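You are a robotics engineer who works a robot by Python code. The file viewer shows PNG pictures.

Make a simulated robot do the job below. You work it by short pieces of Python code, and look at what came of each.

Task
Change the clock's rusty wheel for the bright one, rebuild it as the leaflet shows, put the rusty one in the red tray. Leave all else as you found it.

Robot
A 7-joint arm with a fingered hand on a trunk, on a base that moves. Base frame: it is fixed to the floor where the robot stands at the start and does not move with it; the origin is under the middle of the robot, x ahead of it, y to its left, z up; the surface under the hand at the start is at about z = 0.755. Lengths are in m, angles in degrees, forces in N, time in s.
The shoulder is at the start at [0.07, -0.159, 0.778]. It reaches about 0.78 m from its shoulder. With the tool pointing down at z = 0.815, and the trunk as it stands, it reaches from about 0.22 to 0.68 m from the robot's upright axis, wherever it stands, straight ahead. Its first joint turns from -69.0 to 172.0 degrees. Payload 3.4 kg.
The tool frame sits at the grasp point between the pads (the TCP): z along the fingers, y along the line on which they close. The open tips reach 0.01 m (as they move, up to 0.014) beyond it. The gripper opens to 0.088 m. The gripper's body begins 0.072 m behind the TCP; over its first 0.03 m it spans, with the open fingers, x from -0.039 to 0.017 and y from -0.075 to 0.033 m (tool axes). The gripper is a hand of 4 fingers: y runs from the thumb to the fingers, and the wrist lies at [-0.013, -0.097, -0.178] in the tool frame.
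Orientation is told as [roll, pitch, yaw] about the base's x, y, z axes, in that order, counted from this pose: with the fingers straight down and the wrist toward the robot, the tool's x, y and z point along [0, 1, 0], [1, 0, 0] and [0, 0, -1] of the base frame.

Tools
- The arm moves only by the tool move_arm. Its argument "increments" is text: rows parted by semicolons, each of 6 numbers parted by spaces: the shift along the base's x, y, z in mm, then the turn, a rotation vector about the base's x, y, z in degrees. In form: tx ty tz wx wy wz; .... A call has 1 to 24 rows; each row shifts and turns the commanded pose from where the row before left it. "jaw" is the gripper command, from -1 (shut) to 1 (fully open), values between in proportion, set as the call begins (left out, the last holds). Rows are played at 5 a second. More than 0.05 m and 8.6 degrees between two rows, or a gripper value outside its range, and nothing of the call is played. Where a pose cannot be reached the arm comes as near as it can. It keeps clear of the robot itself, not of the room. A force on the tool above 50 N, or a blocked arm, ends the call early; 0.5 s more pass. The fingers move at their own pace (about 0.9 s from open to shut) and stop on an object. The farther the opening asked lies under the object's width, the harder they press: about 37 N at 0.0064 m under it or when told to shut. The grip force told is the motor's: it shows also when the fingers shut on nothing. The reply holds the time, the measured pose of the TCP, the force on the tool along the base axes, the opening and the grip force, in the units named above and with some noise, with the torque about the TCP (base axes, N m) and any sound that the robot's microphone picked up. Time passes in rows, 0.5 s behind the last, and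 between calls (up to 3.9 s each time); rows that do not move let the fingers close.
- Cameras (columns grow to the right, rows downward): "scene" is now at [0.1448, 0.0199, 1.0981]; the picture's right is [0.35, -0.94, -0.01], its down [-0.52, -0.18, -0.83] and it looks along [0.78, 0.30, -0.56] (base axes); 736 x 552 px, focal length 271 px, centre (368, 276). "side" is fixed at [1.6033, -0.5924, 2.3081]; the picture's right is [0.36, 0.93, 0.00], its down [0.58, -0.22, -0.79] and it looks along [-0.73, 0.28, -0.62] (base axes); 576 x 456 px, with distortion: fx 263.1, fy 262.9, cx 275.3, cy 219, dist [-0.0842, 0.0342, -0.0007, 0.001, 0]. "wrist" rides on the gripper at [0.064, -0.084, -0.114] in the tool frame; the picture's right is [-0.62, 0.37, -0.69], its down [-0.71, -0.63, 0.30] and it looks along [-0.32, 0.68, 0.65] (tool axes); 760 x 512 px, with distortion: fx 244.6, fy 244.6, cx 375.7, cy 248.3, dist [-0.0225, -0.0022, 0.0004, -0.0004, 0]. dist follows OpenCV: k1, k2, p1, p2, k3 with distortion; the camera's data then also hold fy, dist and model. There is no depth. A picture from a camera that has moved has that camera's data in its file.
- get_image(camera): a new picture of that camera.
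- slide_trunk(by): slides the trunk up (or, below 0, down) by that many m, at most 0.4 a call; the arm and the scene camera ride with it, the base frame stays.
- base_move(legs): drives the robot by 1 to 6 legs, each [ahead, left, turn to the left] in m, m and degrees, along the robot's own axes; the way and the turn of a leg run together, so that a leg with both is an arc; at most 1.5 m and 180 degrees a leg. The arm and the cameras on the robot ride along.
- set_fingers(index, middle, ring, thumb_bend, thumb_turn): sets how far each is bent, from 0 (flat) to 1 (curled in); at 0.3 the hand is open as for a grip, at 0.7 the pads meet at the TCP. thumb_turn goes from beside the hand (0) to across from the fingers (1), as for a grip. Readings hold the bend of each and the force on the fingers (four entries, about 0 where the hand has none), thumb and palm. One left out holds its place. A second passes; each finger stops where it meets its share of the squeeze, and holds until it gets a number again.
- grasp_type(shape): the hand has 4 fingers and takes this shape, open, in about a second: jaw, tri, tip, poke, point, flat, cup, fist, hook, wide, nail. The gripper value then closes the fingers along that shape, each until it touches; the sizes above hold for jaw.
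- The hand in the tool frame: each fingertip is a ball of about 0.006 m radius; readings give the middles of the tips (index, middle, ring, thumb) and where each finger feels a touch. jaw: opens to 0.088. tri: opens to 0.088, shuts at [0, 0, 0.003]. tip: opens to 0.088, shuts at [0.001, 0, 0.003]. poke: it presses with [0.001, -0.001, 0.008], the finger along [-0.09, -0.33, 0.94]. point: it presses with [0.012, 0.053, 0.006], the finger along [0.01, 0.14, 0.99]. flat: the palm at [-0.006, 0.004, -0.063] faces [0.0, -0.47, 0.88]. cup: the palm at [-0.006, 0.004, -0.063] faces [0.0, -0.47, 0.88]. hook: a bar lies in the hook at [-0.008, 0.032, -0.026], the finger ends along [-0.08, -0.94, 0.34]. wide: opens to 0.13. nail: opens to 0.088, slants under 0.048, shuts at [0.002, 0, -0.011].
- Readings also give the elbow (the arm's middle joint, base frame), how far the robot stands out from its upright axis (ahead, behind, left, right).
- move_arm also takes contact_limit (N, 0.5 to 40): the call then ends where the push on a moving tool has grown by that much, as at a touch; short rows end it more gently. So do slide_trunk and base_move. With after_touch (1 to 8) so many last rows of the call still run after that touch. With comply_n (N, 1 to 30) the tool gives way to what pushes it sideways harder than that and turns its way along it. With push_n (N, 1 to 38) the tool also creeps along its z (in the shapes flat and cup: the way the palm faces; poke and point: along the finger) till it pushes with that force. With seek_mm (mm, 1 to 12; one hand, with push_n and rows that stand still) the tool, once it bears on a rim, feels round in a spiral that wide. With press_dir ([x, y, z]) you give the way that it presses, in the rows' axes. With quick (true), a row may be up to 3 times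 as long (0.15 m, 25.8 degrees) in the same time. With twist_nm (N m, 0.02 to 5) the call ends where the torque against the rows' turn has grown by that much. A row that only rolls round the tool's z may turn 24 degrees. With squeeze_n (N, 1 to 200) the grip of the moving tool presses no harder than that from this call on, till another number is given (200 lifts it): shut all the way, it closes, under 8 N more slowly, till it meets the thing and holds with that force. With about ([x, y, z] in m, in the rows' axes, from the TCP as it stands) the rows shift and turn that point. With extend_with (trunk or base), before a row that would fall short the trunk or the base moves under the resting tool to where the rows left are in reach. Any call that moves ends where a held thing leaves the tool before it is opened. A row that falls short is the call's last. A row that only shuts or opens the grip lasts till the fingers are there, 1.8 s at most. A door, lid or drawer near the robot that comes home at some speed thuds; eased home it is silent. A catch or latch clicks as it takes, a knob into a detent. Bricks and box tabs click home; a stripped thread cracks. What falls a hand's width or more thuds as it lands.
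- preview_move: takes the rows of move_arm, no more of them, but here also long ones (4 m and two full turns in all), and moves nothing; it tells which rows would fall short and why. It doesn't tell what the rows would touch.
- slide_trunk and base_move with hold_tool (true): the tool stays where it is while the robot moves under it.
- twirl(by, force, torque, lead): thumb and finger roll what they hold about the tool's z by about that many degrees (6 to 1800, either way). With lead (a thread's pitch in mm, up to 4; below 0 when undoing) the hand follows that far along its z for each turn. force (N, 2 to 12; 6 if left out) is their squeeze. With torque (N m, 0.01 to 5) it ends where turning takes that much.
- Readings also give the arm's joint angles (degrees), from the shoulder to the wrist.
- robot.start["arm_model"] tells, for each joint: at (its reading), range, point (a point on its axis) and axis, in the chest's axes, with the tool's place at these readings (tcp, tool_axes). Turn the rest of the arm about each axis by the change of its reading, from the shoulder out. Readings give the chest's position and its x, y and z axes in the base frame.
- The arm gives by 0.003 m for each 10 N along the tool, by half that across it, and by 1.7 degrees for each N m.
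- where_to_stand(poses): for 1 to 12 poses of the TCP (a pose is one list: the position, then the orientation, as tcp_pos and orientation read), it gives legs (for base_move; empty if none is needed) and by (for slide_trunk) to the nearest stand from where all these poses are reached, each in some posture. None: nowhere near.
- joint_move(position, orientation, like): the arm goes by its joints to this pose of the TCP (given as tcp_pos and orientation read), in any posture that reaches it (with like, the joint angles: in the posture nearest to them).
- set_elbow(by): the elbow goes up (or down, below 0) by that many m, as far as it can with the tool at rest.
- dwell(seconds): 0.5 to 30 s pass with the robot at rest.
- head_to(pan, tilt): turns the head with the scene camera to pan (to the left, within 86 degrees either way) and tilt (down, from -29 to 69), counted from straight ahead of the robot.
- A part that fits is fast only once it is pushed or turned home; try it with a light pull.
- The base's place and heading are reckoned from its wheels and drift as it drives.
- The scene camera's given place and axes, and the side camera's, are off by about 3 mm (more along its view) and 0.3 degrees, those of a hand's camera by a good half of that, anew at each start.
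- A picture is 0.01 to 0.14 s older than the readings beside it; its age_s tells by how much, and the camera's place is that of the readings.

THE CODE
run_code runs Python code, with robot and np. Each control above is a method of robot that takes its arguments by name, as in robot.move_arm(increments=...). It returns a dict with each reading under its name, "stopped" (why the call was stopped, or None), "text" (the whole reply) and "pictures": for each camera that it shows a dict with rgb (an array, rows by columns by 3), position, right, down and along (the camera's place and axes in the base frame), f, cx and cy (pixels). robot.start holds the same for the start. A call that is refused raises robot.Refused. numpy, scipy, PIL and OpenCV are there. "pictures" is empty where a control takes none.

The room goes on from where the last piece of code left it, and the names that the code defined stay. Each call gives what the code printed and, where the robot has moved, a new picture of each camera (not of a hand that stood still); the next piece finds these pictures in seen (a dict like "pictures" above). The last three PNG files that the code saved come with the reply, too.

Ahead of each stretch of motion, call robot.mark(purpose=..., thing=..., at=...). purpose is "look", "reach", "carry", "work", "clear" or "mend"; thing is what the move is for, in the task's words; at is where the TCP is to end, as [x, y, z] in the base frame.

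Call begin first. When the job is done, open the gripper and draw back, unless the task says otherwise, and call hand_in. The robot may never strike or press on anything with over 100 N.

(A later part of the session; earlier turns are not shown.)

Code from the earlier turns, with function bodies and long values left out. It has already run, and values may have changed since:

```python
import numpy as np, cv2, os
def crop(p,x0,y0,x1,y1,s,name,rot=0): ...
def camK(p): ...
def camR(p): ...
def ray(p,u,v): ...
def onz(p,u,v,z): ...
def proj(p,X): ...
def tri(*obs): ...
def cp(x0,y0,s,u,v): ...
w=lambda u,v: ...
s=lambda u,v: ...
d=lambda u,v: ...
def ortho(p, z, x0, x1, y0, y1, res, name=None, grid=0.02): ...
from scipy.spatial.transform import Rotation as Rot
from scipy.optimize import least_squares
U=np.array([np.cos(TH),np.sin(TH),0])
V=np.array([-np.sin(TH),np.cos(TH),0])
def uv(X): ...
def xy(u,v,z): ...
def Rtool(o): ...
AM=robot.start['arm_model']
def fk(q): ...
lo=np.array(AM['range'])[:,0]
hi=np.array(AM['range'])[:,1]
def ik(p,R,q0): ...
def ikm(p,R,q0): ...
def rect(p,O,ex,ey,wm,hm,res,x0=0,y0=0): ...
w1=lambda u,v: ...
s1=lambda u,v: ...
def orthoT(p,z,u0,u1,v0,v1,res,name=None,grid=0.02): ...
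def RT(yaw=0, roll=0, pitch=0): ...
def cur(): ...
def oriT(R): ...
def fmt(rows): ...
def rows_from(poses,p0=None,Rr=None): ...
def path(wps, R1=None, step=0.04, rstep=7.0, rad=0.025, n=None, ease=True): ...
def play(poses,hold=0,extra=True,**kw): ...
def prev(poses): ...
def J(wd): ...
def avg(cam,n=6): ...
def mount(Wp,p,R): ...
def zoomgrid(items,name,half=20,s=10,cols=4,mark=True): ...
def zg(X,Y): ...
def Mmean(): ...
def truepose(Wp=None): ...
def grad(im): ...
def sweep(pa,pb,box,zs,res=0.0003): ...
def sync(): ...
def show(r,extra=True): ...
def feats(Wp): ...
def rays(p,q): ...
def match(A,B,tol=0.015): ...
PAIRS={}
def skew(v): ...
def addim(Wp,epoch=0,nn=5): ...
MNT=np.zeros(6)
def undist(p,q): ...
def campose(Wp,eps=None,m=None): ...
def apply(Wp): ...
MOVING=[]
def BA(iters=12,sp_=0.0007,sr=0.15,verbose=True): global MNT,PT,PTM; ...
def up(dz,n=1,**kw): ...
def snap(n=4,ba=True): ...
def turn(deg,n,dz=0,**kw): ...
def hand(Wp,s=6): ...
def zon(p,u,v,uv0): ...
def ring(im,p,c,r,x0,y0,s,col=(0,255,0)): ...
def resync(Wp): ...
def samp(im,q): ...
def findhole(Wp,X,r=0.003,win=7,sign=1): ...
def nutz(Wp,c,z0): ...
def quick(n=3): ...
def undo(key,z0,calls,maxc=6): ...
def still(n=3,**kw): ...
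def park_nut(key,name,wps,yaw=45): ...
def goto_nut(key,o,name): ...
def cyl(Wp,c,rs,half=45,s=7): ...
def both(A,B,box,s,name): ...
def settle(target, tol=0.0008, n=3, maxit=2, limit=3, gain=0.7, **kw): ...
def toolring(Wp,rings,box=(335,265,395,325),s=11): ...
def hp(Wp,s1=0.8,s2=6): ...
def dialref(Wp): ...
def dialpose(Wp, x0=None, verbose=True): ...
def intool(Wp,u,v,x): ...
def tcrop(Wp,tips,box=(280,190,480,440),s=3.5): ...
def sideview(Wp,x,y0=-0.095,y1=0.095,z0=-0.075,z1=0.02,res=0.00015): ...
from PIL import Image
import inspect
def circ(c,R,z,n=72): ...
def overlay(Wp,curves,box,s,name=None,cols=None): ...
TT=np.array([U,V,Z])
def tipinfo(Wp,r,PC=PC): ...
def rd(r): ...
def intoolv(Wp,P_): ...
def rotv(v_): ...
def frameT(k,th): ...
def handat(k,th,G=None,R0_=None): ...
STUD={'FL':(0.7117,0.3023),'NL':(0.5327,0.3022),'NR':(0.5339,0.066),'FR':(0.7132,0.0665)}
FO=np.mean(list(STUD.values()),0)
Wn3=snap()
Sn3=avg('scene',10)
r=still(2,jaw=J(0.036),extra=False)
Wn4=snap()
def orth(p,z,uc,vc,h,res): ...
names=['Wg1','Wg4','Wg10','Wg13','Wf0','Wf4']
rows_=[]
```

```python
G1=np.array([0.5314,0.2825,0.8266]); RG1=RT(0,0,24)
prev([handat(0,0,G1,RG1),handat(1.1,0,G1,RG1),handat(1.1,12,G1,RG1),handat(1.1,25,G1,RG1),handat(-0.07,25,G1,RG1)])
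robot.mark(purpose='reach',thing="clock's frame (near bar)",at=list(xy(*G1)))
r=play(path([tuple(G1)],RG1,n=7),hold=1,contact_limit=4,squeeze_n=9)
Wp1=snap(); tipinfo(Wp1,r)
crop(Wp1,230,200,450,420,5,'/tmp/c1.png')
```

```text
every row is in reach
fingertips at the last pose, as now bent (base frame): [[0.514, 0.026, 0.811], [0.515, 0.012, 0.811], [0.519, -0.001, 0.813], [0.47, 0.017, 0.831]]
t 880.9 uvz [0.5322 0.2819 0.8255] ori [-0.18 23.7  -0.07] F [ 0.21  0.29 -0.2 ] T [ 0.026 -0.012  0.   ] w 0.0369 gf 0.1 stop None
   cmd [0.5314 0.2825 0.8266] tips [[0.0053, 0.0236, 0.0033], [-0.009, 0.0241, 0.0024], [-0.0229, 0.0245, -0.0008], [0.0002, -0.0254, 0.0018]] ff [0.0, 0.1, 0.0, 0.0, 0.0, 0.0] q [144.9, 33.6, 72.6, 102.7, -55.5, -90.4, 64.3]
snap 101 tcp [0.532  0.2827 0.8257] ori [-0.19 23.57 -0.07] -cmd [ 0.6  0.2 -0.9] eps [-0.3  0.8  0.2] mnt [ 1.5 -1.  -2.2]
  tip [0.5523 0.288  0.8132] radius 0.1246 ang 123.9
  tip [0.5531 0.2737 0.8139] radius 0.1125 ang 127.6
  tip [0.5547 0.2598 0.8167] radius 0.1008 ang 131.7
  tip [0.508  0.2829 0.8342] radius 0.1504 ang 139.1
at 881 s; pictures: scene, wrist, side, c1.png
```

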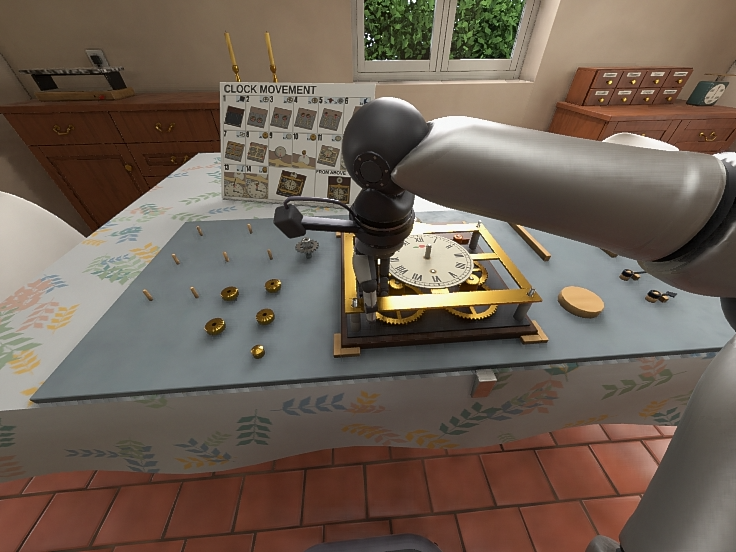

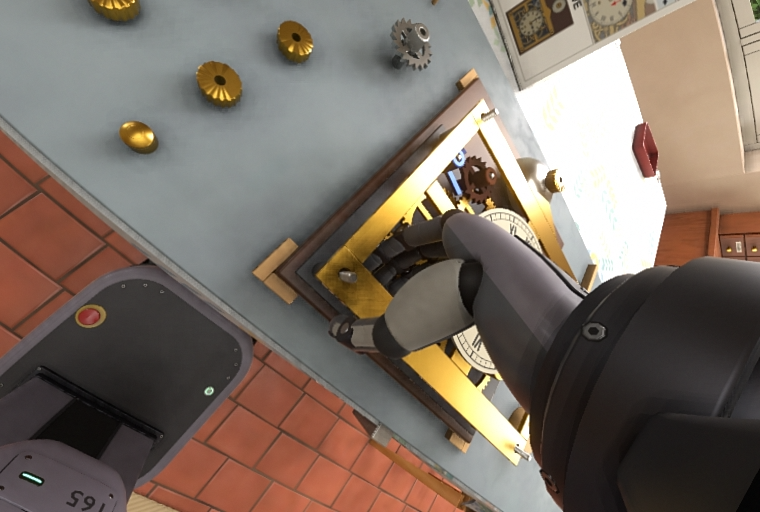

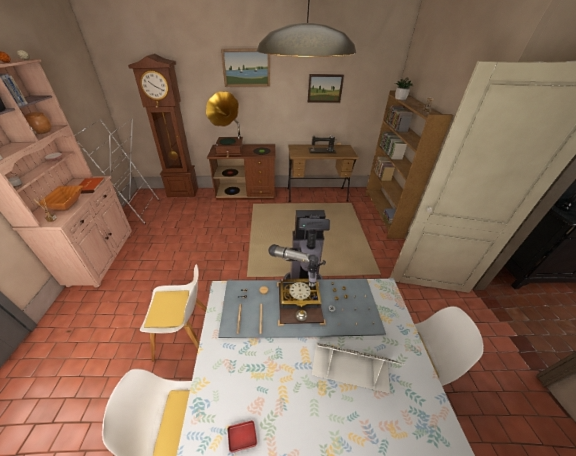

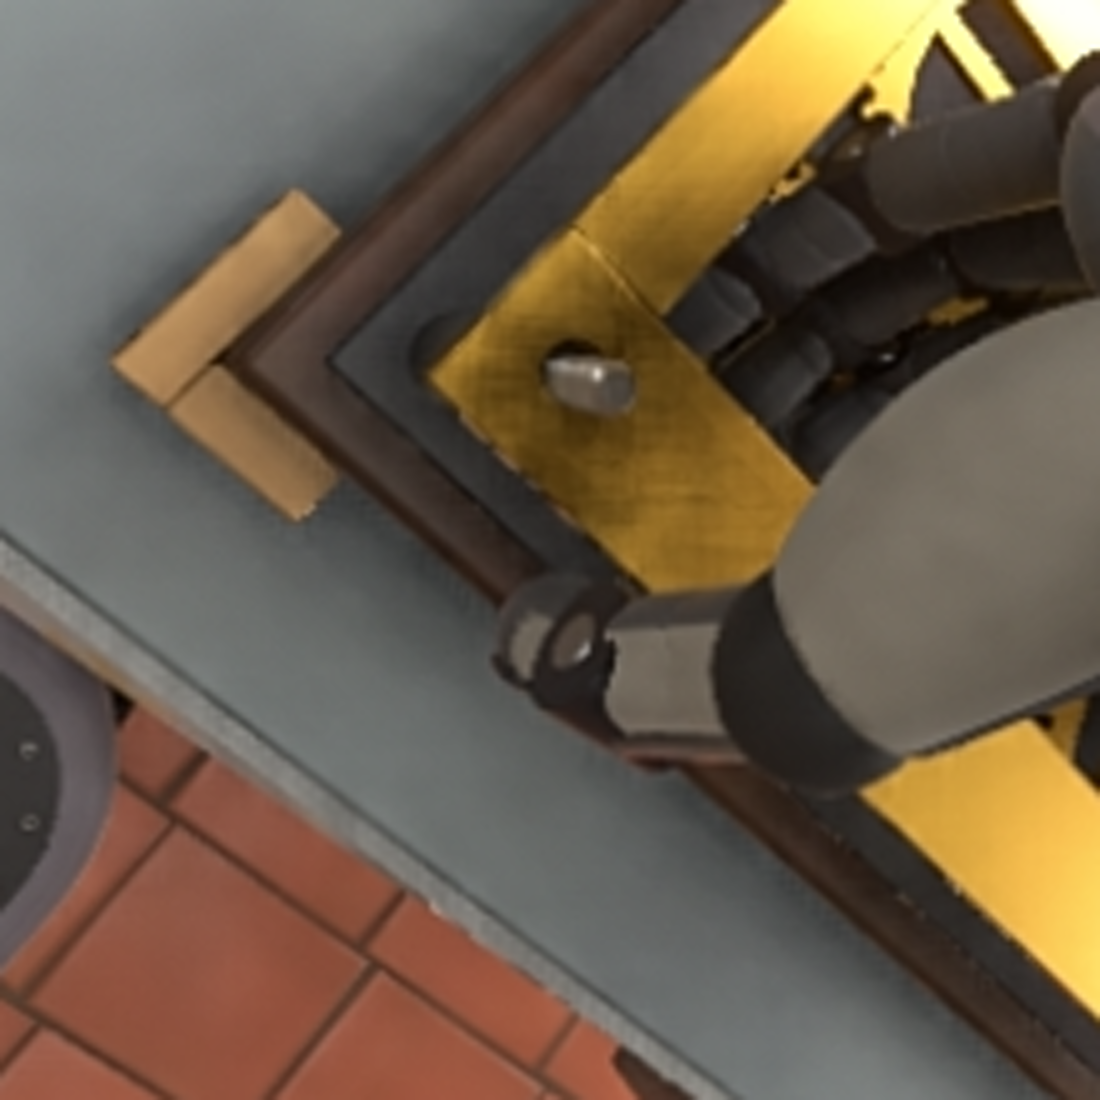

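```python
from scipy.ndimage import map_coordinates, gaussian_filter
FM=dict(a=0.1012,b=0.1295,ai=0.0775,bi=0.1140,c=0.0065,t=0.004)
FC0=np.array([0.6226,0.1843,0.8346]); FY0=0.2
def fedges(M):
    E=[]  # (p0,p1,outward normal)
    a,b,ai,bi,c=M['a'],M['b'],M['ai'],M['bi'],M['c']
    E+=[((-a,-b),(-a,b),(-1,0)),((a,-b),(a,-0.045),(1,0)),((a,0.045),(a,b),(1,0)),((-a,b),(a,b),(0,1)),((-a,-b),(a,-b),(0,-1))]
    for s in (1,-1):
        E+=[((-ai,s*0.03),(-ai,s*bi),(1,0)),((ai,s*0.03),(ai,s*bi),(-1,0)),((-ai,s*bi),(-c,s*bi),(0,-s)),((c,s*bi),(ai,s*bi),(0,-s)),((c,s*0.074),(c,s*bi),(1,0)),((-c,s*0.074),(-c,s*bi),(-1,0))]
    return E
def fpose(x):
    R_=Rot.from_rotvec(np.radians(x[3:6])).as_matrix()@rotv([0,0,FY0]); return R_,FC0+np.array(x[:3])
def fsamples(M,x,Wp,step=0.003):
    R_,t_=fpose(x); cam=R_.T@(uv(np.array(Wp['position']))-t_)
    P_=[];N_=[];D_=[]
    for p0,p1,n in fedges(M):
        p0=np.array(p0);p1=np.array(p1);L=np.linalg.norm(p1-p0);m=int(L/step)
        for s in (np.arange(m)+0.5)/m:
            if min(s,1-s)*L<0.004: continue
            q=p0+(p1-p0)*s; facing=(cam[:2]-q)@n>0
            P_.append([q[0],q[1],-M['t'] if facing else 0]);N_.append([n[0],n[1],0]);D_.append([*(p1-p0)/L,0])
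    return np.array(P_),np.array(N_,float),np.array(D_)
def fproj(Wp,x,P_):
    R_,t_=fpose(x); return proj(Wp,(P_@R_.T+t_)@TT)
def ffeat(Wp):
    if 'ff' not in Wp:
        im=np.array(Wp['rgb'],float); Wp['ff']=gaussian_filter(np.sqrt(np.maximum(im[...,0]-0.75*im[...,2],0)+4)*12,0.6)
    return Wp['ff']
def fmeasure(Wp,x,M,rng):
    P_,N_,D_=fsamples(M,x,Wp); f=ffeat(Wp)
    q=fproj(Wp,x,P_); d=fproj(Wp,x,P_+D_*0.001)-q; d/=np.linalg.norm(d,axis=1)[:,None]
    n=np.c_[-d[:,1],d[:,0]]; o=fproj(Wp,x,P_+N_*0.001)-q; n*=np.sign((n*o).sum(1))[:,None]
    s=np.arange(-rng,rng+0.01,0.25)
    pr=0
    for k in (-1,0,1):
        S=q[:,None,:]+n[:,None,:]*s[None,:,None]+d[:,None,:]*k
        pr=pr+map_coordinates(f,[S[...,1],S[...,0]],order=1)/3
    g=-np.gradient(pr,0.25,axis=1); i=g.argmax(1); gm=g.max(1)
    H_,W_=f.shape
    R_,t_=fpose(x); zc=(((P_@R_.T+t_)@TT-np.array(Wp['position']))@np.array(Wp['along']))
    ok=(gm>9)&(i>1)&(i<len(s)-2)&(q[:,0]>5)&(q[:,0]<W_-5)&(q[:,1]>5)&(q[:,1]<H_-5)&(zc>0.02)
    i=np.clip(i,1,len(s)-2); ar=np.arange(len(i))
    de=(g[ar,i-1]-g[ar,i+1])/(2*(g[ar,i-1]-2*g[ar,i]+g[ar,i+1])-1e-9)
    off=s[i]+np.clip(de,-1,1)*0.25
    return P_[ok],(q+n*off[:,None])[ok],n[ok]
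def framefit(Wp,x0,M=None,rngs=(6,4,2.5,2),verbose=True,prior=None):
    M=FM if M is None else M; x=np.array(x0,float)
    sc=np.array([1e-3]*3+[0.3]*3)
    for rng in rngs:
        P_,q,n=fmeasure(Wp,x,M,rng)
        def res(y):
            e=((fproj(Wp,y*sc,P_)-q)*n).sum(1)
            return e if prior is None else np.r_[e,(y-np.array(x0)/sc)*prior]
        o=least_squares(res,x/sc,loss='cauchy',f_scale=0.25*rng/2); x=o.x*sc
    e=res(o.x)[:len(P_)]
    if verbose:
        R_,t_=fpose(x)
        hs={k:np.round((R_@(rotv([0,0,-FY0])@np.array([*(np.array(v_)-FO),-0.004]))+t_-np.array([*v_,0.8306]))*1000,1).tolist() for k,v_ in STUD.items()}
        print('frame mm',np.round(x[:3]*1000,2),'rot',np.round(x[3:],2),'n',(abs(e)<0.5).sum(),'/',len(e),'holes',hs)
    return x
def fcurves(x,M=None):
    M=FM if M is None else M; R_,t_=fpose(x); C=[]
    for p0,p1,n in fedges(M):
        s=np.linspace(0,1,20)[:,None]; q=np.array(p0)*(1-s)+np.array(p1)*s
        C.append((np.c_[q,np.zeros(20)]@R_.T+t_)@TT)
    return C
for n_ in ['Wp1','Wg1','Wg0','Wg10','Wg13','Wn0','Wn1','Wn4','Wf0','Ww']:
    print(n_,end=' '); xf=framefit(globals()[n_],np.zeros(6))
print('Wn3',end=' '); framefit(Wn3,np.array([0,0,0.004,0,2.5,0]))
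xf=framefit(Wp1,np.zeros(6))
overlay(Wp1,fcurves(xf),(290,80,600,480),3,'/tmp/c1.png');
```

```text
Wp1 frame mm [-2.    2.02  0.76] rot [-0.13 -0.05 -0.01] n 166 / 190 holes {'FL': [-2.3, 2.0, 0.6], 'NL': [-2.3, 2.1, 0.4], 'NR': [-2.3, 2.1, 0.9], 'FR': [-2.3, 2.0, 1.1]}
Wg1 frame mm [1.   0.95 1.81] rot [-0.25  1.41 -0.09] n 101 / 153 holes {'FL': [0.8, 0.8, -0.9], 'NL': [0.8, 1.1, 3.5], 'NR': [0.5, 1.1, 4.5], 'FR': [0.4, 0.8, 0.1]}
Wg0 frame mm [-0.96  1.    2.1 ] rot [-0.62 -0.6  -0.25] n 165 / 277 holes {'FL': [-0.7, 0.6, 1.8], 'NL': [-0.7, 1.4, -0.1], 'NR': [-1.7, 1.4, 2.4], 'FR': [-1.7, 0.6, 4.3]}
Wg10 frame mm [-0.68 -0.72  2.5 ] rot [-0.32  0.44 -0.11] n 119 / 138 holes {'FL': [-0.8, -0.9, 1.2], 'NL': [-0.8, -0.5, 2.5], 'NR': [-1.2, -0.5, 3.8], 'FR': [-1.2, -0.9, 2.5]}
Wg13 frame mm [-0.74  0.88  2.7 ] rot [-0.23  0.52 -0.08] n 123 / 139 holes {'FL': [-0.9, 0.8, 1.4], 'NL': [-0.9, 1.0, 3.0], 'NR': [-1.2, 1.0, 4.0], 'FR': [-1.2, 0.8, 2.4]}
Wn0 frame mm [-3.08  2.68  1.29] rot [0.41 0.11 0.18] n 183 / 266 holes {'FL': [-3.7, 3.0, 2.0], 'NL': [-3.7, 2.5, 2.3], 'NR': [-3.0, 2.5, 0.6], 'FR': [-3.0, 3.0, 0.3]}
Wn1 frame mm [-2.54  2.46  0.35] rot [0.36 1.05 0.09] n 119 / 143 holes {'FL': [-3.1, 2.7, -0.5], 'NL': [-3.0, 2.4, 2.7], 'NR': [-2.7, 2.4, 1.3], 'FR': [-2.7, 2.7, -2.0]}
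Wn4 frame mm [-0.36  1.85  0.51] rot [-0.08 -0.78  0.58] n 89 / 144 holes {'FL': [-1.8, 2.8, 1.5], 'NL': [-1.8, 1.0, -0.9], 'NR': [0.6, 1.0, -0.5], 'FR': [0.6, 2.8, 1.9]}
Wf0 frame mm [-1.15  2.96 -0.69] rot [-1.98 -1.56 -0.85] n 128 / 209 holes {'FL': [0.4, 1.5, -2.3], 'NL': [0.5, 4.1, -7.2], 'NR': [-3.1, 4.2, 0.9], 'FR': [-3.2, 1.7, 5.8]}
Ww frame mm [-2.15  0.79  2.79] rot [-0.51 -1.06  0.05] n 208 / 275 holes {'FL': [-2.5, 0.9, 3.4], 'NL': [-2.4, 0.7, 0.1], 'NR': [-2.2, 0.7, 2.2], 'FR': [-2.3, 0.9, 5.5]}
Wn3 frame mm [-2.93  1.63  4.19] rot [-0.05  3.21 -0.1 ] n 95 / 113 holes {'FL': [-3.4, 1.5, -0.9], 'NL': [-3.1, 1.8, 9.1], 'NR': [-3.5, 1.8, 9.3], 'FR': [-3.8, 1.5, -0.7]}
frame mm [-2.    2.02  0.76] rot [-0.13 -0.05 -0.01] n 166 / 190 holes {'FL': [-2.3, 2.0, 0.6], 'NL': [-2.3, 2.1, 0.4], 'NR': [-2.3, 2.1, 0.9], 'FR': [-2.3, 2.0, 1.1]}
at 881 s; pictures: c1.png
```

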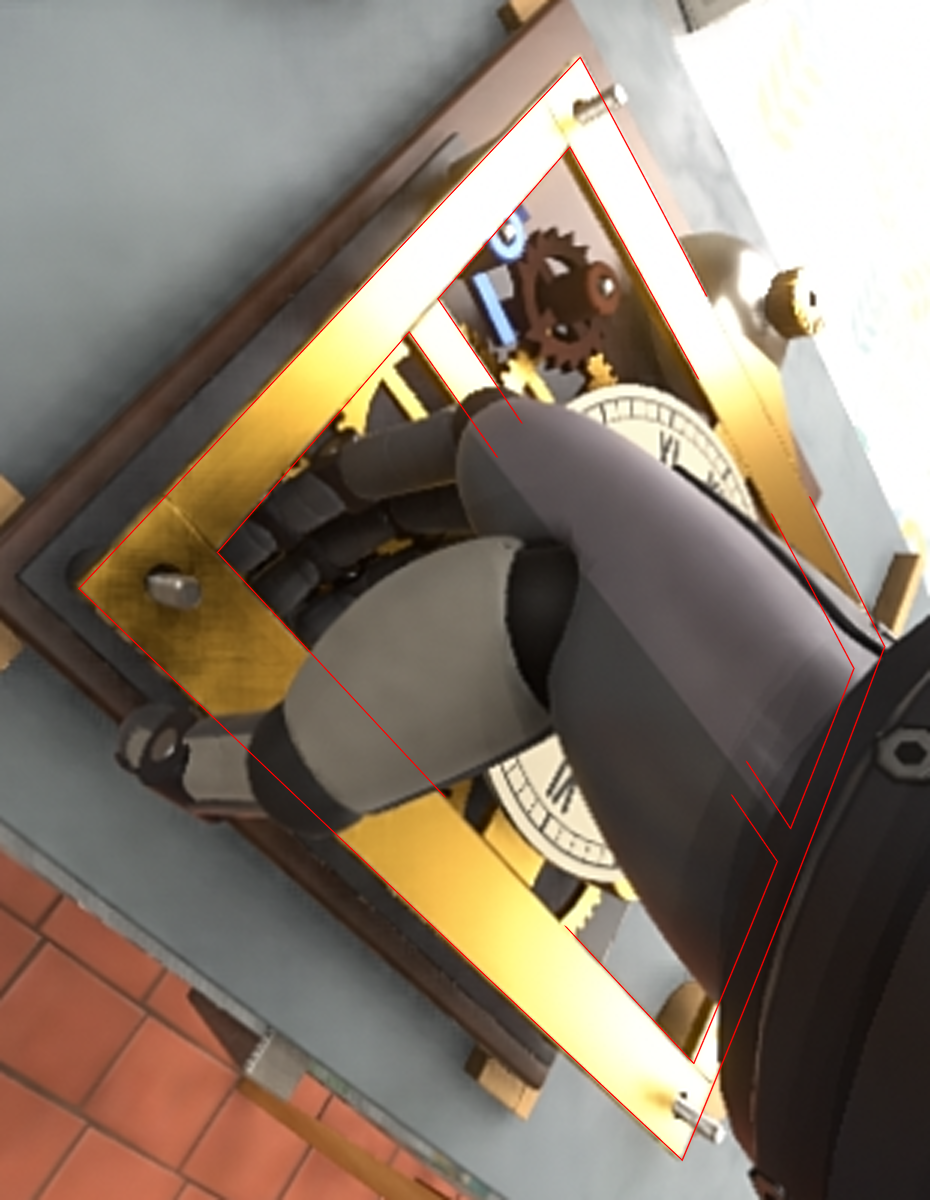

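```python
views=['Wp1','Wg1','Wg0','Wg10','Wg13','Wn0','Wn1','Wn4','Wf0','Ww','Wtop','W1','W2','Wh','Whr','Wa','W10']
keys=['a','b','ai','bi','c','t']
XS={n_:np.zeros(6) for n_ in views}; zt_=0.0
for rng in (4,3,2,2):
    meas={}
    for n_ in views:
        Wp=globals()[n_]; P_,q,n=fmeasure(Wp,XS[n_],FM,rng)
        # derivative of each sample with the dimensions
        Dm=np.zeros((len(P_),3,6))
        for j,k_ in enumerate(keys[:5]):
            ax=0 if k_ in('a','ai','c') else 1
            hit=np.abs(np.abs(P_[:,ax])-FM[k_])<1e-7
            Dm[hit,ax,j]=np.sign(P_[hit,ax])
        Dm[P_[:,2]<-1e-6,2,5]=-1
        meas[n_]=(P_,q,n,Dm)
    def res(y):
        out=[]
        for i,n_ in enumerate(views):
            P_,q,n,Dm=meas[n_]; x=np.array([y[7+3*i]*1e-3,y[8+3*i]*1e-3,y[6]*1e-3,0,0,y[9+3*i]])
            out.append(((fproj(globals()[n_],x,P_+Dm@(y[:6]*1e-3))-q)*n).sum(1))
        return np.concatenate(out)
    y0=np.r_[np.zeros(6),zt_*1e3,np.concatenate([[XS[n_][0]*1e3,XS[n_][1]*1e3,XS[n_][5]] for n_ in views])]
    o=least_squares(res,y0,loss='cauchy',f_scale=0.15*rng); y=o.x
    for j,k_ in enumerate(keys): FM[k_]+=y[j]*1e-3
    zt_=y[6]*1e-3
    for i,n_ in enumerate(views): XS[n_]=np.array([y[7+3*i]*1e-3,y[8+3*i]*1e-3,zt_,0,0,y[9+3*i]])
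    e=res(y); print({k_:round(v_*1000,2) for k_,v_ in FM.items()},'dz',round(zt_*1e3,2),'med',np.median(abs(e)).round(2),len(e))
for n_ in views: print(n_,np.round(XS[n_][:2]*1000,2),round(XS[n_][5],2),end=' | '); framefit(globals()[n_],XS[n_],rngs=(2,2))
```

```text
{'a': np.float64(102.91), 'b': np.float64(130.92), 'ai': np.float64(78.72), 'bi': np.float64(114.77), 'c': np.float64(6.92), 't': np.float64(0.87)} dz -1.14 med 0.24 3727
{'a': np.float64(102.53), 'b': np.float64(130.5), 'ai': np.float64(78.6), 'bi': np.float64(114.56), 'c': np.float64(6.91), 't': np.float64(0.91)} dz -0.65 med 0.24 4317
{'a': np.float64(102.5), 'b': np.float64(130.47), 'ai': np.float64(78.57), 'bi': np.float64(114.52), 'c': np.float64(6.92), 't': np.float64(0.86)} dz -0.64 med 0.22 4250
{'a': np.float64(102.49), 'b': np.float64(130.46), 'ai': np.float64(78.56), 'bi': np.float64(114.51), 'c': np.float64(6.92), 't': np.float64(0.86)} dz -0.62 med 0.22 4255
Wp1 [-0.87  1.4 ] -0.0 | frame mm [-1.2   1.62  0.46] rot [-0.32  0.6  -0.07] n 167 / 194 holes {'FL': [-1.4, 1.5, -1.1], 'NL': [-1.4, 1.8, 0.7], 'NR': [-1.6, 1.8, 2.1], 'FR': [-1.7, 1.5, 0.2]}
Wg1 [-0.44  0.14] -0.04 | frame mm [-0.27  0.48 -0.85] rot [-0.39 -0.04 -0.21] n 192 / 199 holes {'FL': [-0.1, 0.2, -1.6], 'NL': [-0.1, 0.8, -1.7], 'NR': [-1.0, 0.8, -0.1], 'FR': [-1.0, 0.2, 0.0]}
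Wg0 [-0.65  0.18] -0.1 | frame mm [-0.81 -0.08  0.07] rot [ 0.07 -0.15  0.05] n 282 / 329 holes {'FL': [-1.2, 0.0, 0.4], 'NL': [-1.2, -0.1, -0.0], 'NR': [-1.0, -0.1, -0.3], 'FR': [-1.0, 0.0, 0.2]}
Wg10 [-0.44 -1.54] 0.03 | frame mm [-0.43 -1.58 -0.56] rot [0.03 0.01 0.04] n 165 / 190 holes {'FL': [-0.8, -1.5, -0.5], 'NL': [-0.8, -1.6, -0.5], 'NR': [-0.6, -1.6, -0.6], 'FR': [-0.6, -1.5, -0.6]}
Wg13 [-0.5 -0.3] -0.01 | frame mm [-0.67 -0.38 -0.59] rot [-0.03 -0.23 -0.05] n 150 / 169 holes {'FL': [-0.8, -0.4, -0.3], 'NL': [-0.8, -0.3, -1.0], 'NR': [-1.0, -0.3, -0.9], 'FR': [-1.0, -0.4, -0.2]}
Wn0 [-2.14  1.6 ] 0.02 | frame mm [-2.82  2.23  0.53] rot [0.46 0.3  0.15] n 259 / 297 holes {'FL': [-3.4, 2.5, 1.0], 'NL': [-3.4, 2.1, 2.0], 'NR': [-2.8, 2.1, 0.0], 'FR': [-2.8, 2.6, -0.9]}
Wn1 [-1.61  1.52] -0.05 | frame mm [-2.69  2.16  0.18] rot [0.24 0.54 0.08] n 148 / 171 holes {'FL': [-3.2, 2.4, -0.2], 'NL': [-3.2, 2.1, 1.5], 'NR': [-2.8, 2.1, 0.5], 'FR': [-2.8, 2.4, -1.2]}
Wn4 [-0.37  1.05] -0.1 | frame mm [-1.02  1.49 -0.27] rot [ 0.17  0.37 -0.03] n 140 / 158 holes {'FL': [-1.2, 1.5, -0.5], 'NL': [-1.2, 1.6, 0.7], 'NR': [-1.4, 1.6, -0.1], 'FR': [-1.4, 1.5, -1.2]}
Wf0 [-1.19 -0.2 ] -0.05 | frame mm [-1.17 -0.06 -0.68] rot [-0.11  0.02 -0.08] n 313 / 337 holes {'FL': [-1.3, -0.1, -0.9], 'NL': [-1.3, 0.1, -0.9], 'NR': [-1.6, 0.1, -0.4], 'FR': [-1.6, -0.1, -0.5]}
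Ww [-0.93  0.59] 0.04 | frame mm [-0.92  0.38 -0.75] rot [0.17 0.16 0.04] n 238 / 285 holes {'FL': [-1.3, 0.5, -0.6], 'NL': [-1.3, 0.4, -0.1], 'NR': [-1.1, 0.4, -0.9], 'FR': [-1.1, 0.5, -1.3]}
Wtop [-1.4   1.07] 0.07 | frame mm [-1.12  1.06 -0.34] rot [0.18 0.45 0.09] n 173 / 222 holes {'FL': [-1.6, 1.3, -0.7], 'NL': [-1.6, 1.0, 0.7], 'NR': [-1.2, 1.0, -0.0], 'FR': [-1.2, 1.3, -1.4]}
W1 [-1.36 -0.13] 0.07 | frame mm [-1.32 -0.09 -0.49] rot [-0.07  0.26  0.08] n 249 / 295 holes {'FL': [-1.8, 0.1, -1.0], 'NL': [-1.8, -0.2, -0.2], 'NR': [-1.5, -0.2, 0.0], 'FR': [-1.5, 0.1, -0.8]}
W2 [-1.61  0.46] -0.07 | frame mm [-1.39  0.27 -0.68] rot [-0.09  0.49 -0.02] n 170 / 192 holes {'FL': [-1.7, 0.3, -1.6], 'NL': [-1.7, 0.3, -0.1], 'NR': [-1.7, 0.3, 0.3], 'FR': [-1.7, 0.3, -1.3]}
Wh [-0.88  0.59] -0.01 | frame mm [-0.9   0.27 -0.56] rot [0.08 0.35 0.02] n 260 / 323 holes {'FL': [-1.2, 0.4, -0.9], 'NL': [-1.2, 0.3, 0.2], 'NR': [-1.2, 0.3, -0.2], 'FR': [-1.2, 0.4, -1.3]}
Whr [-1.    0.22] 0.0 | frame mm [-0.98  0.14 -0.61] rot [0.02 0.21 0.03] n 330 / 378 holes {'FL': [-1.3, 0.2, -0.9], 'NL': [-1.3, 0.1, -0.2], 'NR': [-1.2, 0.1, -0.3], 'FR': [-1.2, 0.2, -1.0]}
Wa [-1.1  -0.19] -0.02 | frame mm [-1.06 -0.07 -0.87] rot [-0.07  0.04 -0.03] n 347 / 360 holes {'FL': [-1.3, -0.1, -1.1], 'NL': [-1.3, 0.0, -1.0], 'NR': [-1.4, 0.0, -0.7], 'FR': [-1.4, -0.1, -0.8]}
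W10 [-1.34  0.78] 0.16 | frame mm [-1.68  0.93  0.85] rot [-0.8   0.09 -0.  ] n 127 / 140 holes {'FL': [-2.0, 0.9, -0.9], 'NL': [-2.0, 0.9, -0.7], 'NR': [-2.0, 0.9, 2.6], 'FR': [-2.0, 0.9, 2.4]}
at 881 s; pictures: none, as the robot has not moved
```

```python
xf0=framefit(Wp1,XS['Wp1'],rngs=(2,2))
r=still(3,jaw=-1.0,squeeze_n=9,extra=False); rd(r)
Wp2=snap(); tipinfo(Wp2,r); xf=framefit(Wp2,xf0,rngs=(4,3,2,2))
crop(Wp2,230,200,450,420,5,'/tmp/c1.png')
```

```text
frame mm [-1.2   1.62  0.46] rot [-0.32  0.6  -0.07] n 167 / 194 holes {'FL': [-1.4, 1.5, -1.1], 'NL': [-1.4, 1.8, 0.7], 'NR': [-1.6, 1.8, 2.1], 'FR': [-1.7, 1.5, 0.2]}
t 884.0 uvz [0.5329 0.282  0.824 ] ori [-0.19 23.93 -0.17] F [ 0.    1.17 -0.6 ] T [0.039 0.099 0.01 ] w 0.0055 gf 9.3 stop None
   > mean force: [0.18, 0.1, 0.1]
   > touch: [[0.0046, 0.007, -0.0082], -, [-0.0256, 0.0067, -0.0094], [0.0002, -0.0156, -0.0025]]
clock: 884.0 | wrist_force: [0.4, 1.1, -0.6] | mean force: [0.18, 0.1, 0.1] | wrist_torque: [0.07, 0.08, 0.01] | grip_force: 9.3 | bend: [0.64, 0.72, 0.71, 0.6, 1.0] | finger forces: [11.1, 0.1, 1.8, 0.1, 10.8, 0.0] | fingertips: [[0.0039, 0.0074, 0.0058], [-0.0077, 0.0009, 0.0012], [-0.0224, 0.0014, 0.0014], [0.0002, -0.0201, 0.0027]] | touch: [[0.0046, 0.007, -0.0082], -, [-0.0256, 0.0067, -0.0094], [0.0002, -0.0156, -0.0025]]
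   F(toolx, horiz y, up) [0.16 0.14 0.1 ] stopped None
snap 102 tcp [0.5325 0.283  0.8248] ori [-0.18 24.03 -0.09] -cmd [ 1.1  0.5 -1.8] eps [-0.4  1.   0.8] mnt [ 1.5 -1.  -2.1]
  tip [0.5369 0.2868 0.8165] radius 0.1329 ang 129.6
  tip [0.5328 0.2753 0.8234] radius 0.127 ang 134.4
  tip [0.5332 0.2606 0.823 ] radius 0.1167 ang 139.3
  tip [0.5131 0.2832 0.8305] radius 0.1468 ang 137.8
frame mm [-1.19  1.59  0.05] rot [-0.2   0.39  0.05] n 169 / 190 holes {'FL': [-1.6, 1.7, -1.0], 'NL': [-1.6, 1.5, 0.3], 'NR': [-1.4, 1.5, 1.1], 'FR': [-1.4, 1.7, -0.2]}
at 884 s; pictures: scene, wrist, side, c1.png
```

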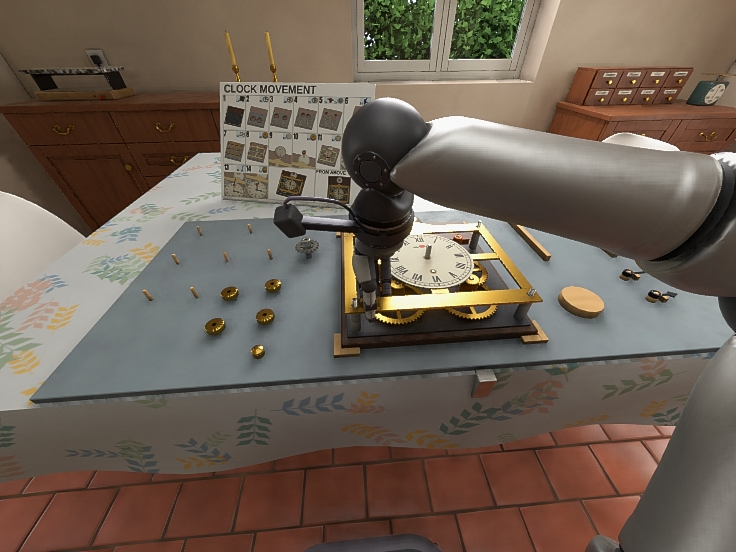

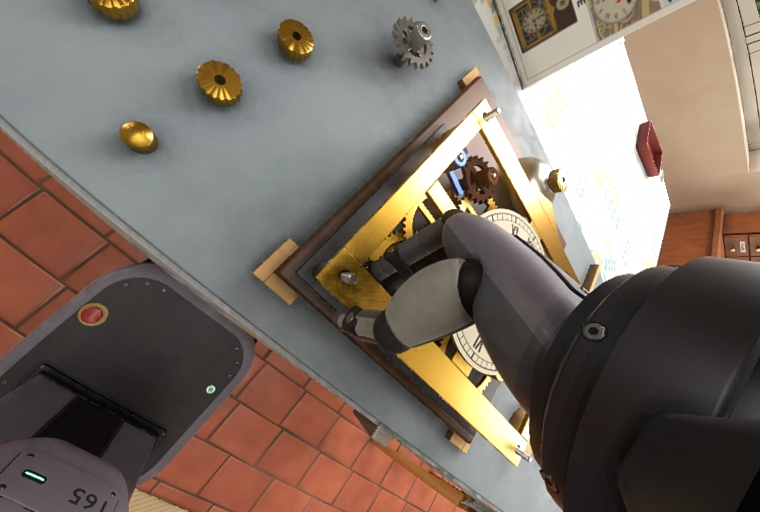

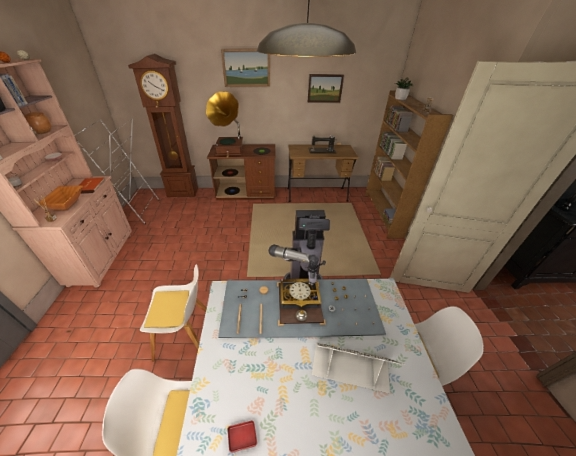

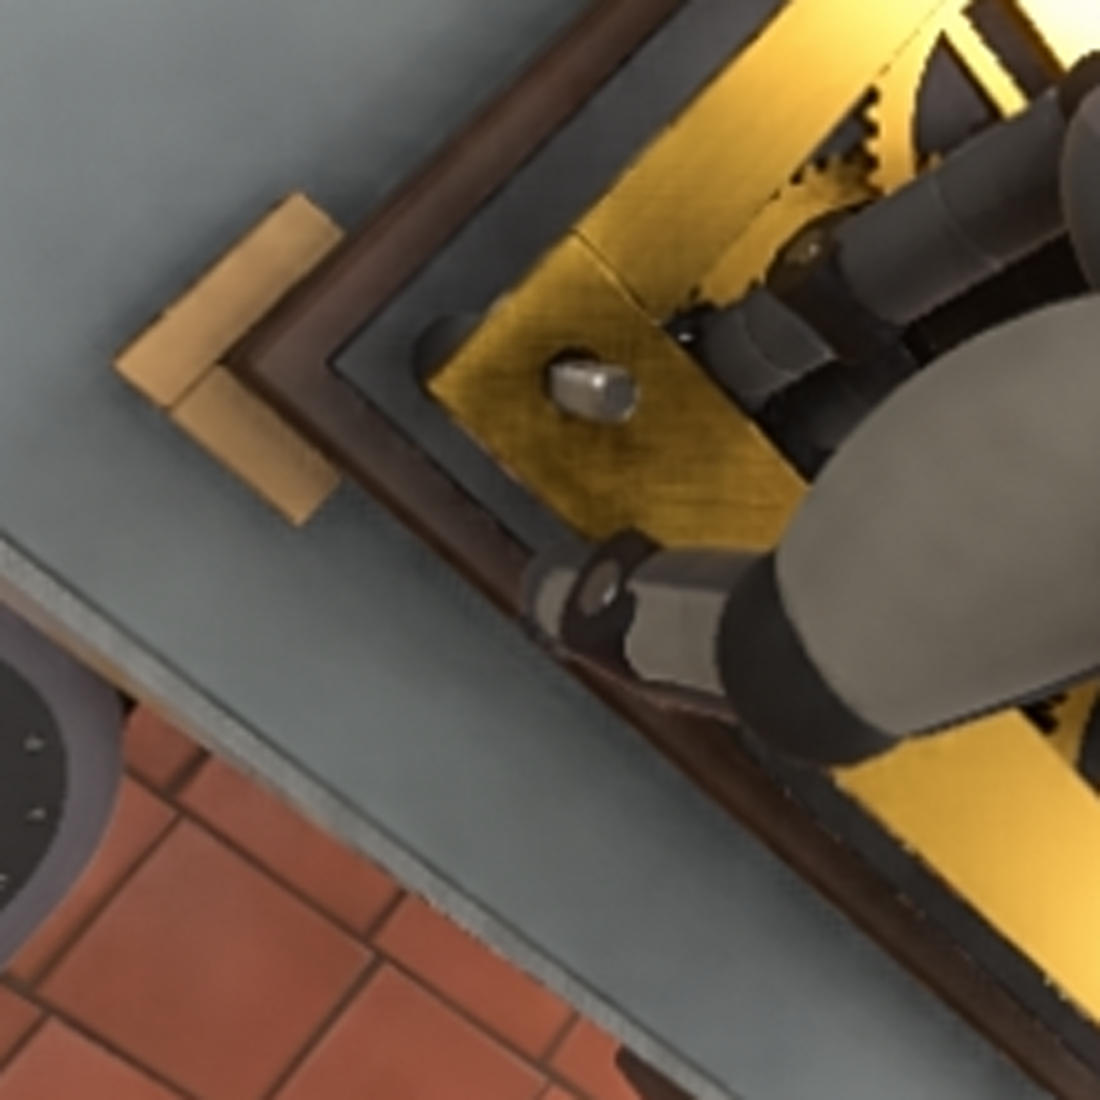

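```python
def arc(k0,th0,k1,th1,n,ease=True):
    s=np.arange(1,n+1)/n
    if ease: s=0.5*s+0.5*(1-np.cos(np.pi*s))/2
    return [handat(k0+(k1-k0)*a,th0+(th1-th0)*a,G1,RG1) for a in s]
robot.mark(purpose='carry',thing="clock's frame",at=list(handat(1.1,0,G1,RG1)[0]))
r=play(arc(0,0,0.2,0,4),hold=3,extra=False); rd(r)
Wp3=snap(); xf=framefit(Wp3,xf+np.array([0,0,0.003,0.7,1.0,0]),rngs=(5,3,2,2))
crop(Wp3,230,200,450,420,5,'/tmp/c1.png')
Sp3=avg('scene',8); crop(Sp3,325,205,565,355,6,'/tmp/c2.png')
```

```text
t 885.5 uvz [0.533  0.2829 0.8325] ori [ 0.63 25.29  0.11] F [-0.44  0.05 -5.9 ] T [0.024 0.051 0.   ] w 0.0055 gf 9.1 stop None
   > mean force: [-0.31, 0.45, -5.73]
   > touch: [[0.0043, 0.0079, -0.0081], -, [-0.0237, 0.0073, -0.0095], [0.0003, -0.0175, -0.0015]]
clock: 885.5 | wrist_force: [-0.4, 0.2, -5.9] | mean force: [-0.31, 0.45, -5.73] | wrist_torque: [0.04, 0.04, 0.0] | grip_force: 9.1 | bend: [0.64, 0.72, 0.71, 0.6, 1.0] | finger forces: [11.3, 0.1, 2.6, 0.0, 11.3, 0.0] | fingertips: [[0.0039, 0.0074, 0.0058], [-0.0077, 0.0009, 0.0012], [-0.0224, 0.0014, 0.0014], [0.0002, -0.0201, 0.0027]] | touch: [[0.0043, 0.0079, -0.0081], -, [-0.0237, 0.0073, -0.0095], [0.0003, -0.0175, -0.0015]]
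   F(toolx, horiz y, up) [ 0.23 -0.44 -5.73] stopped None
snap 103 tcp [0.5322 0.2823 0.8329] ori [ 0.64 25.33  0.17] -cmd [ 0.9 -0.2 -1.2] eps [-0.8 -0.6  0.4] mnt [ 1.5 -1.  -2. ]
frame mm [-1.34  1.66  4.34] rot [0.39 2.53 0.37] n 154 / 170 holes {'FL': [-2.6, 2.3, 1.2], 'NL': [-2.4, 1.1, 9.1], 'NR': [-1.0, 1.2, 7.4], 'FR': [-1.1, 2.3, -0.5]}
at 886 s; pictures: scene, wrist, side, c1.png, c2.png
```

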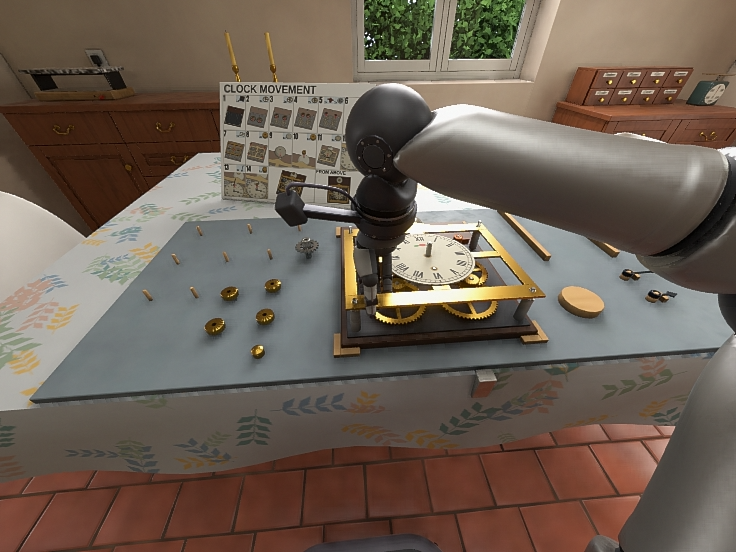

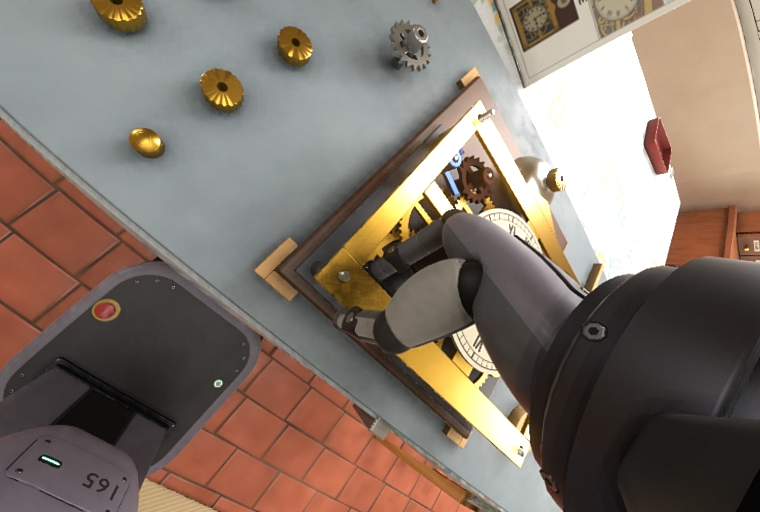

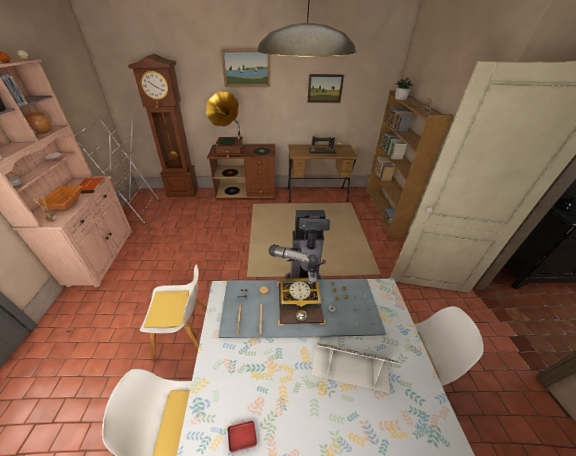

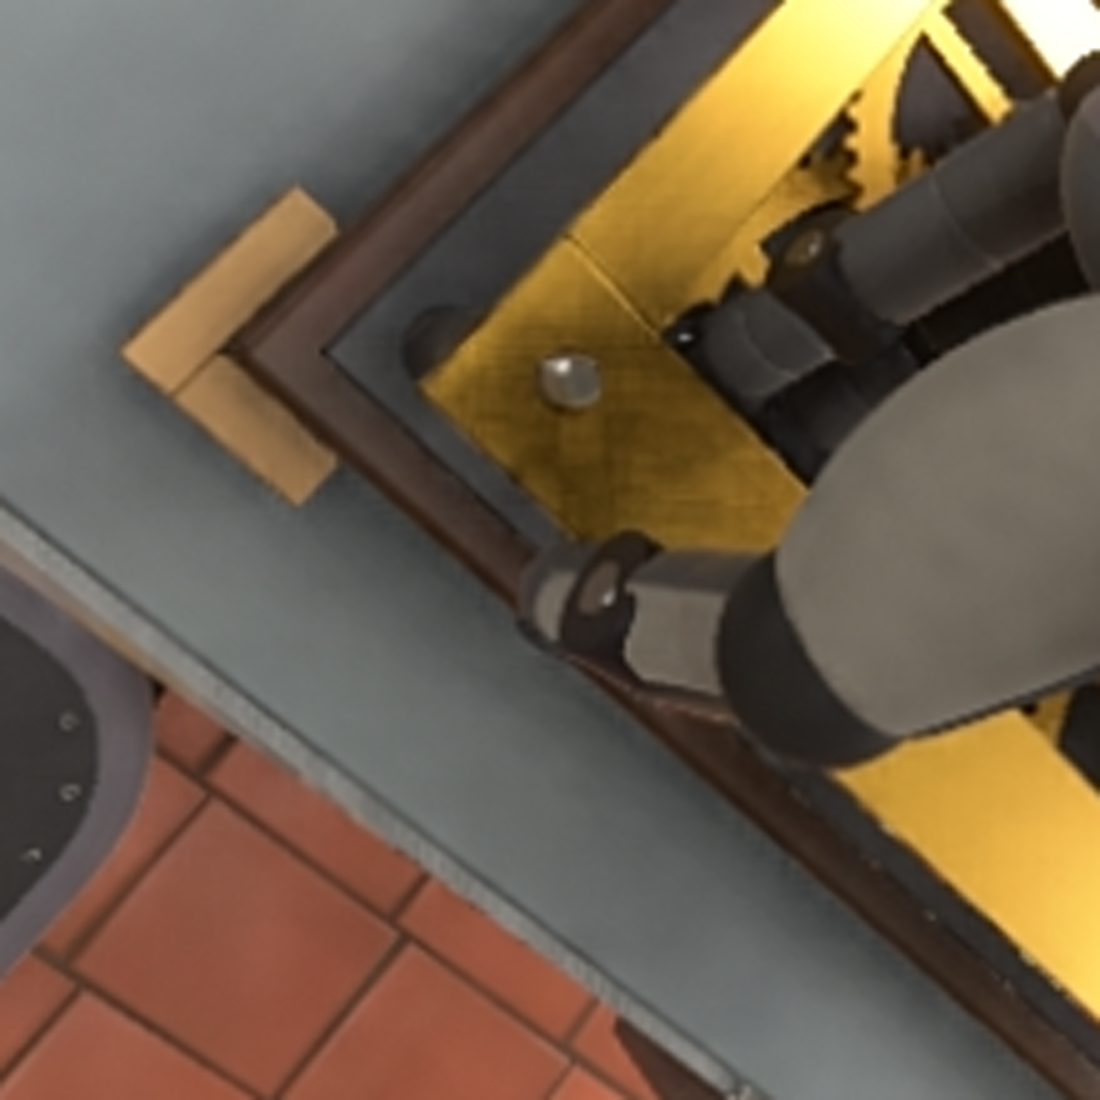

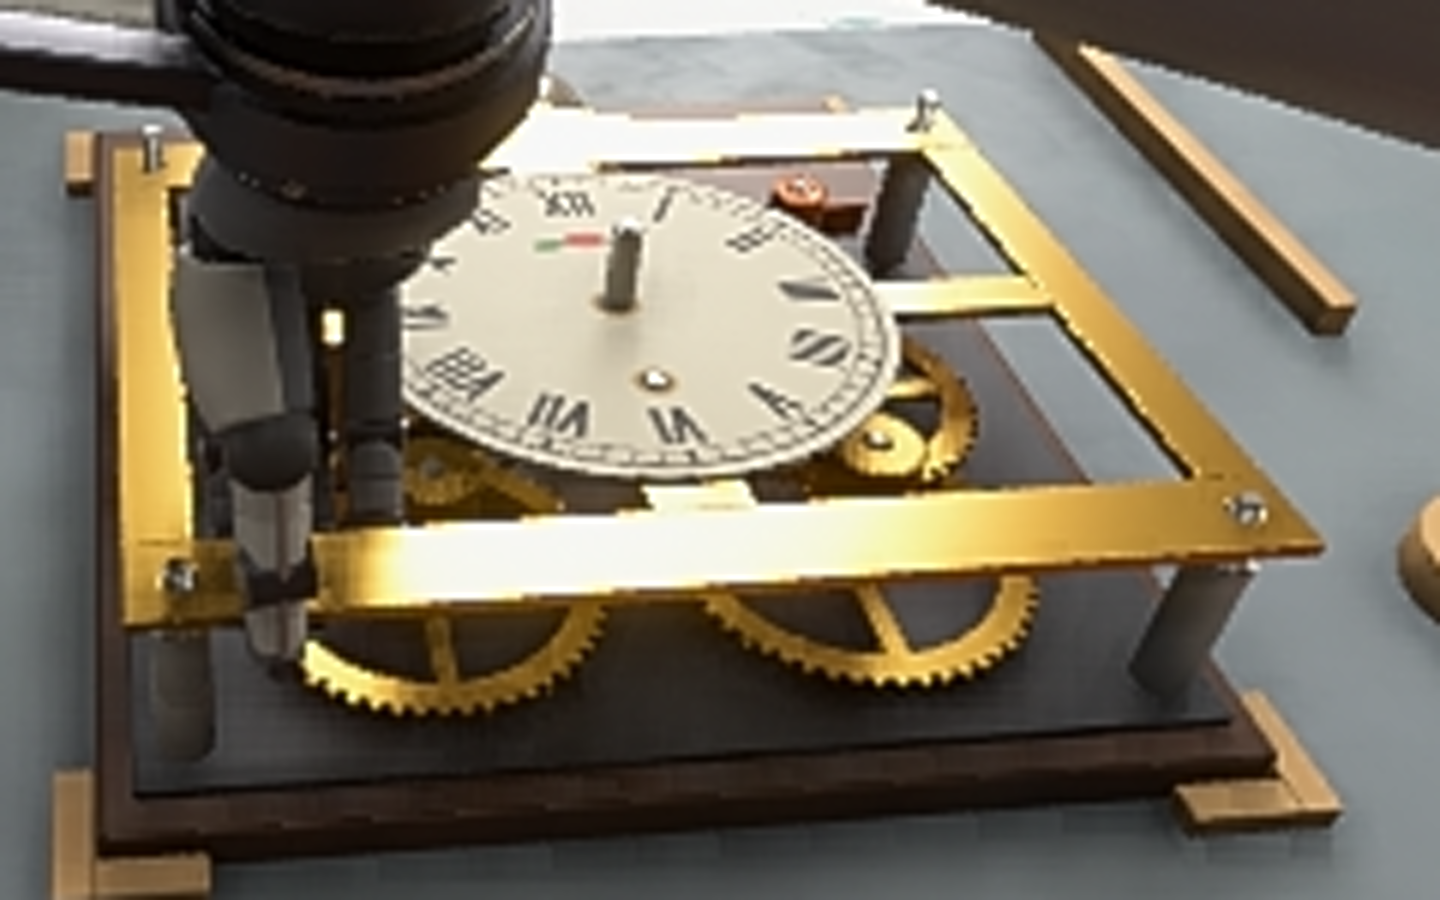

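```python
def inhand(Wp,x):
    R_,t_=fpose(x); Rh=TT@Wp['Rt']; return Rh.T@R_, Rh.T@(t_-uv(Wp['tcp']))
def predict(Wp,H):
    Rh=TT@Wp['Rt']; R_=Rh@H[0]; t_=Rh@H[1]+uv(Wp['tcp'])
    return np.r_[t_-FC0,np.degrees(Rot.from_matrix(R_@rotv([0,0,-FY0])).as_rotvec())]
H2=inhand(Wp2,framefit(Wp2,xf0,rngs=(2,2),verbose=False)); H3=inhand(Wp3,xf)
def slip(Wp,x,H):
    d=x-predict(Wp,H); print('   frame vs. held pose: mm',np.round(d[:3]*1000,1),'deg',np.round(d[3:],2))
slip(Wp3,xf,H2)
r=play(arc(0.2,0,0.55,0,5),hold=3,extra=False); rd(r)
Wp4=snap(); xf=framefit(Wp4,predict(Wp4,H3),rngs=(6,4,2,2)); slip(Wp4,xf,H2); slip(Wp4,xf,H3)
overlay(Wp4,fcurves(xf),(290,80,600,480),3,'/tmp/c1.png')
Sp4=avg('scene',8); crop(Sp4,325,195,565,355,6,'/tmp/c2.png')
```

```text
frame vs. held pose: mm [ 0.1  1.  -0.5] deg [-0.12  0.78  0.41]
t 888.2 uvz [0.5336 0.2831 0.8468] ori [ 2.49 27.18  1.14] F [ 0.8  -0.46 -6.1 ] T [ 0.021  0.061 -0.05 ] w 0.0046 gf 8.9 stop None
   > mean force: [0.55, -0.22, -5.62]
   > touch: [[0.0056, 0.0065, -0.0064], -, [-0.0237, 0.0059, -0.008], [-0.0003, -0.0172, -0.0015]]
clock: 888.2 | wrist_force: [0.6, -0.7, -6.1] | mean force: [0.55, -0.22, -5.62] | wrist_torque: [0.04, 0.05, -0.05] | grip_force: 8.9 | bend: [0.64, 0.72, 0.71, 0.6, 1.0] | finger forces: [12.0, 0.3, 2.6, 0.0, 9.7, 0.1] | fingertips: [[0.0039, 0.0074, 0.0058], [-0.0077, 0.0009, 0.0012], [-0.0224, 0.0014, 0.0014], [-0.0007, -0.0181, 0.0024]] | touch: [[0.0056, 0.0065, -0.0064], -, [-0.0237, 0.0059, -0.008], [-0.0003, -0.0172, -0.0015]]
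   F(toolx, horiz y, up) [-0.27  0.59 -5.62] stopped None
snap 104 tcp [0.533  0.2829 0.8467] ori [ 2.45 27.23  1.12] -cmd [ 1.2  0.6 -0.5] eps [-0.6 -0.2 -0. ] mnt [ 1.5 -0.9 -1.9]
frame mm [-1.08  1.51 11.03] rot [0.01 6.92 0.35] n 124 / 149 holes {'FL': [-3.2, 2.1, 0.4], 'NL': [-1.9, 1.0, 22.0], 'NR': [-0.5, 1.0, 21.7], 'FR': [-1.8, 2.1, 0.1]}
   frame vs. held pose: mm [-0.7  0.1 -1.9] deg [-2.1   3.25  0.23]
   frame vs. held pose: mm [-0.8 -0.9 -1.5] deg [-1.98  2.48 -0.2 ]
at 888 s; pictures: scene, wrist, side, c1.png, c2.png
```

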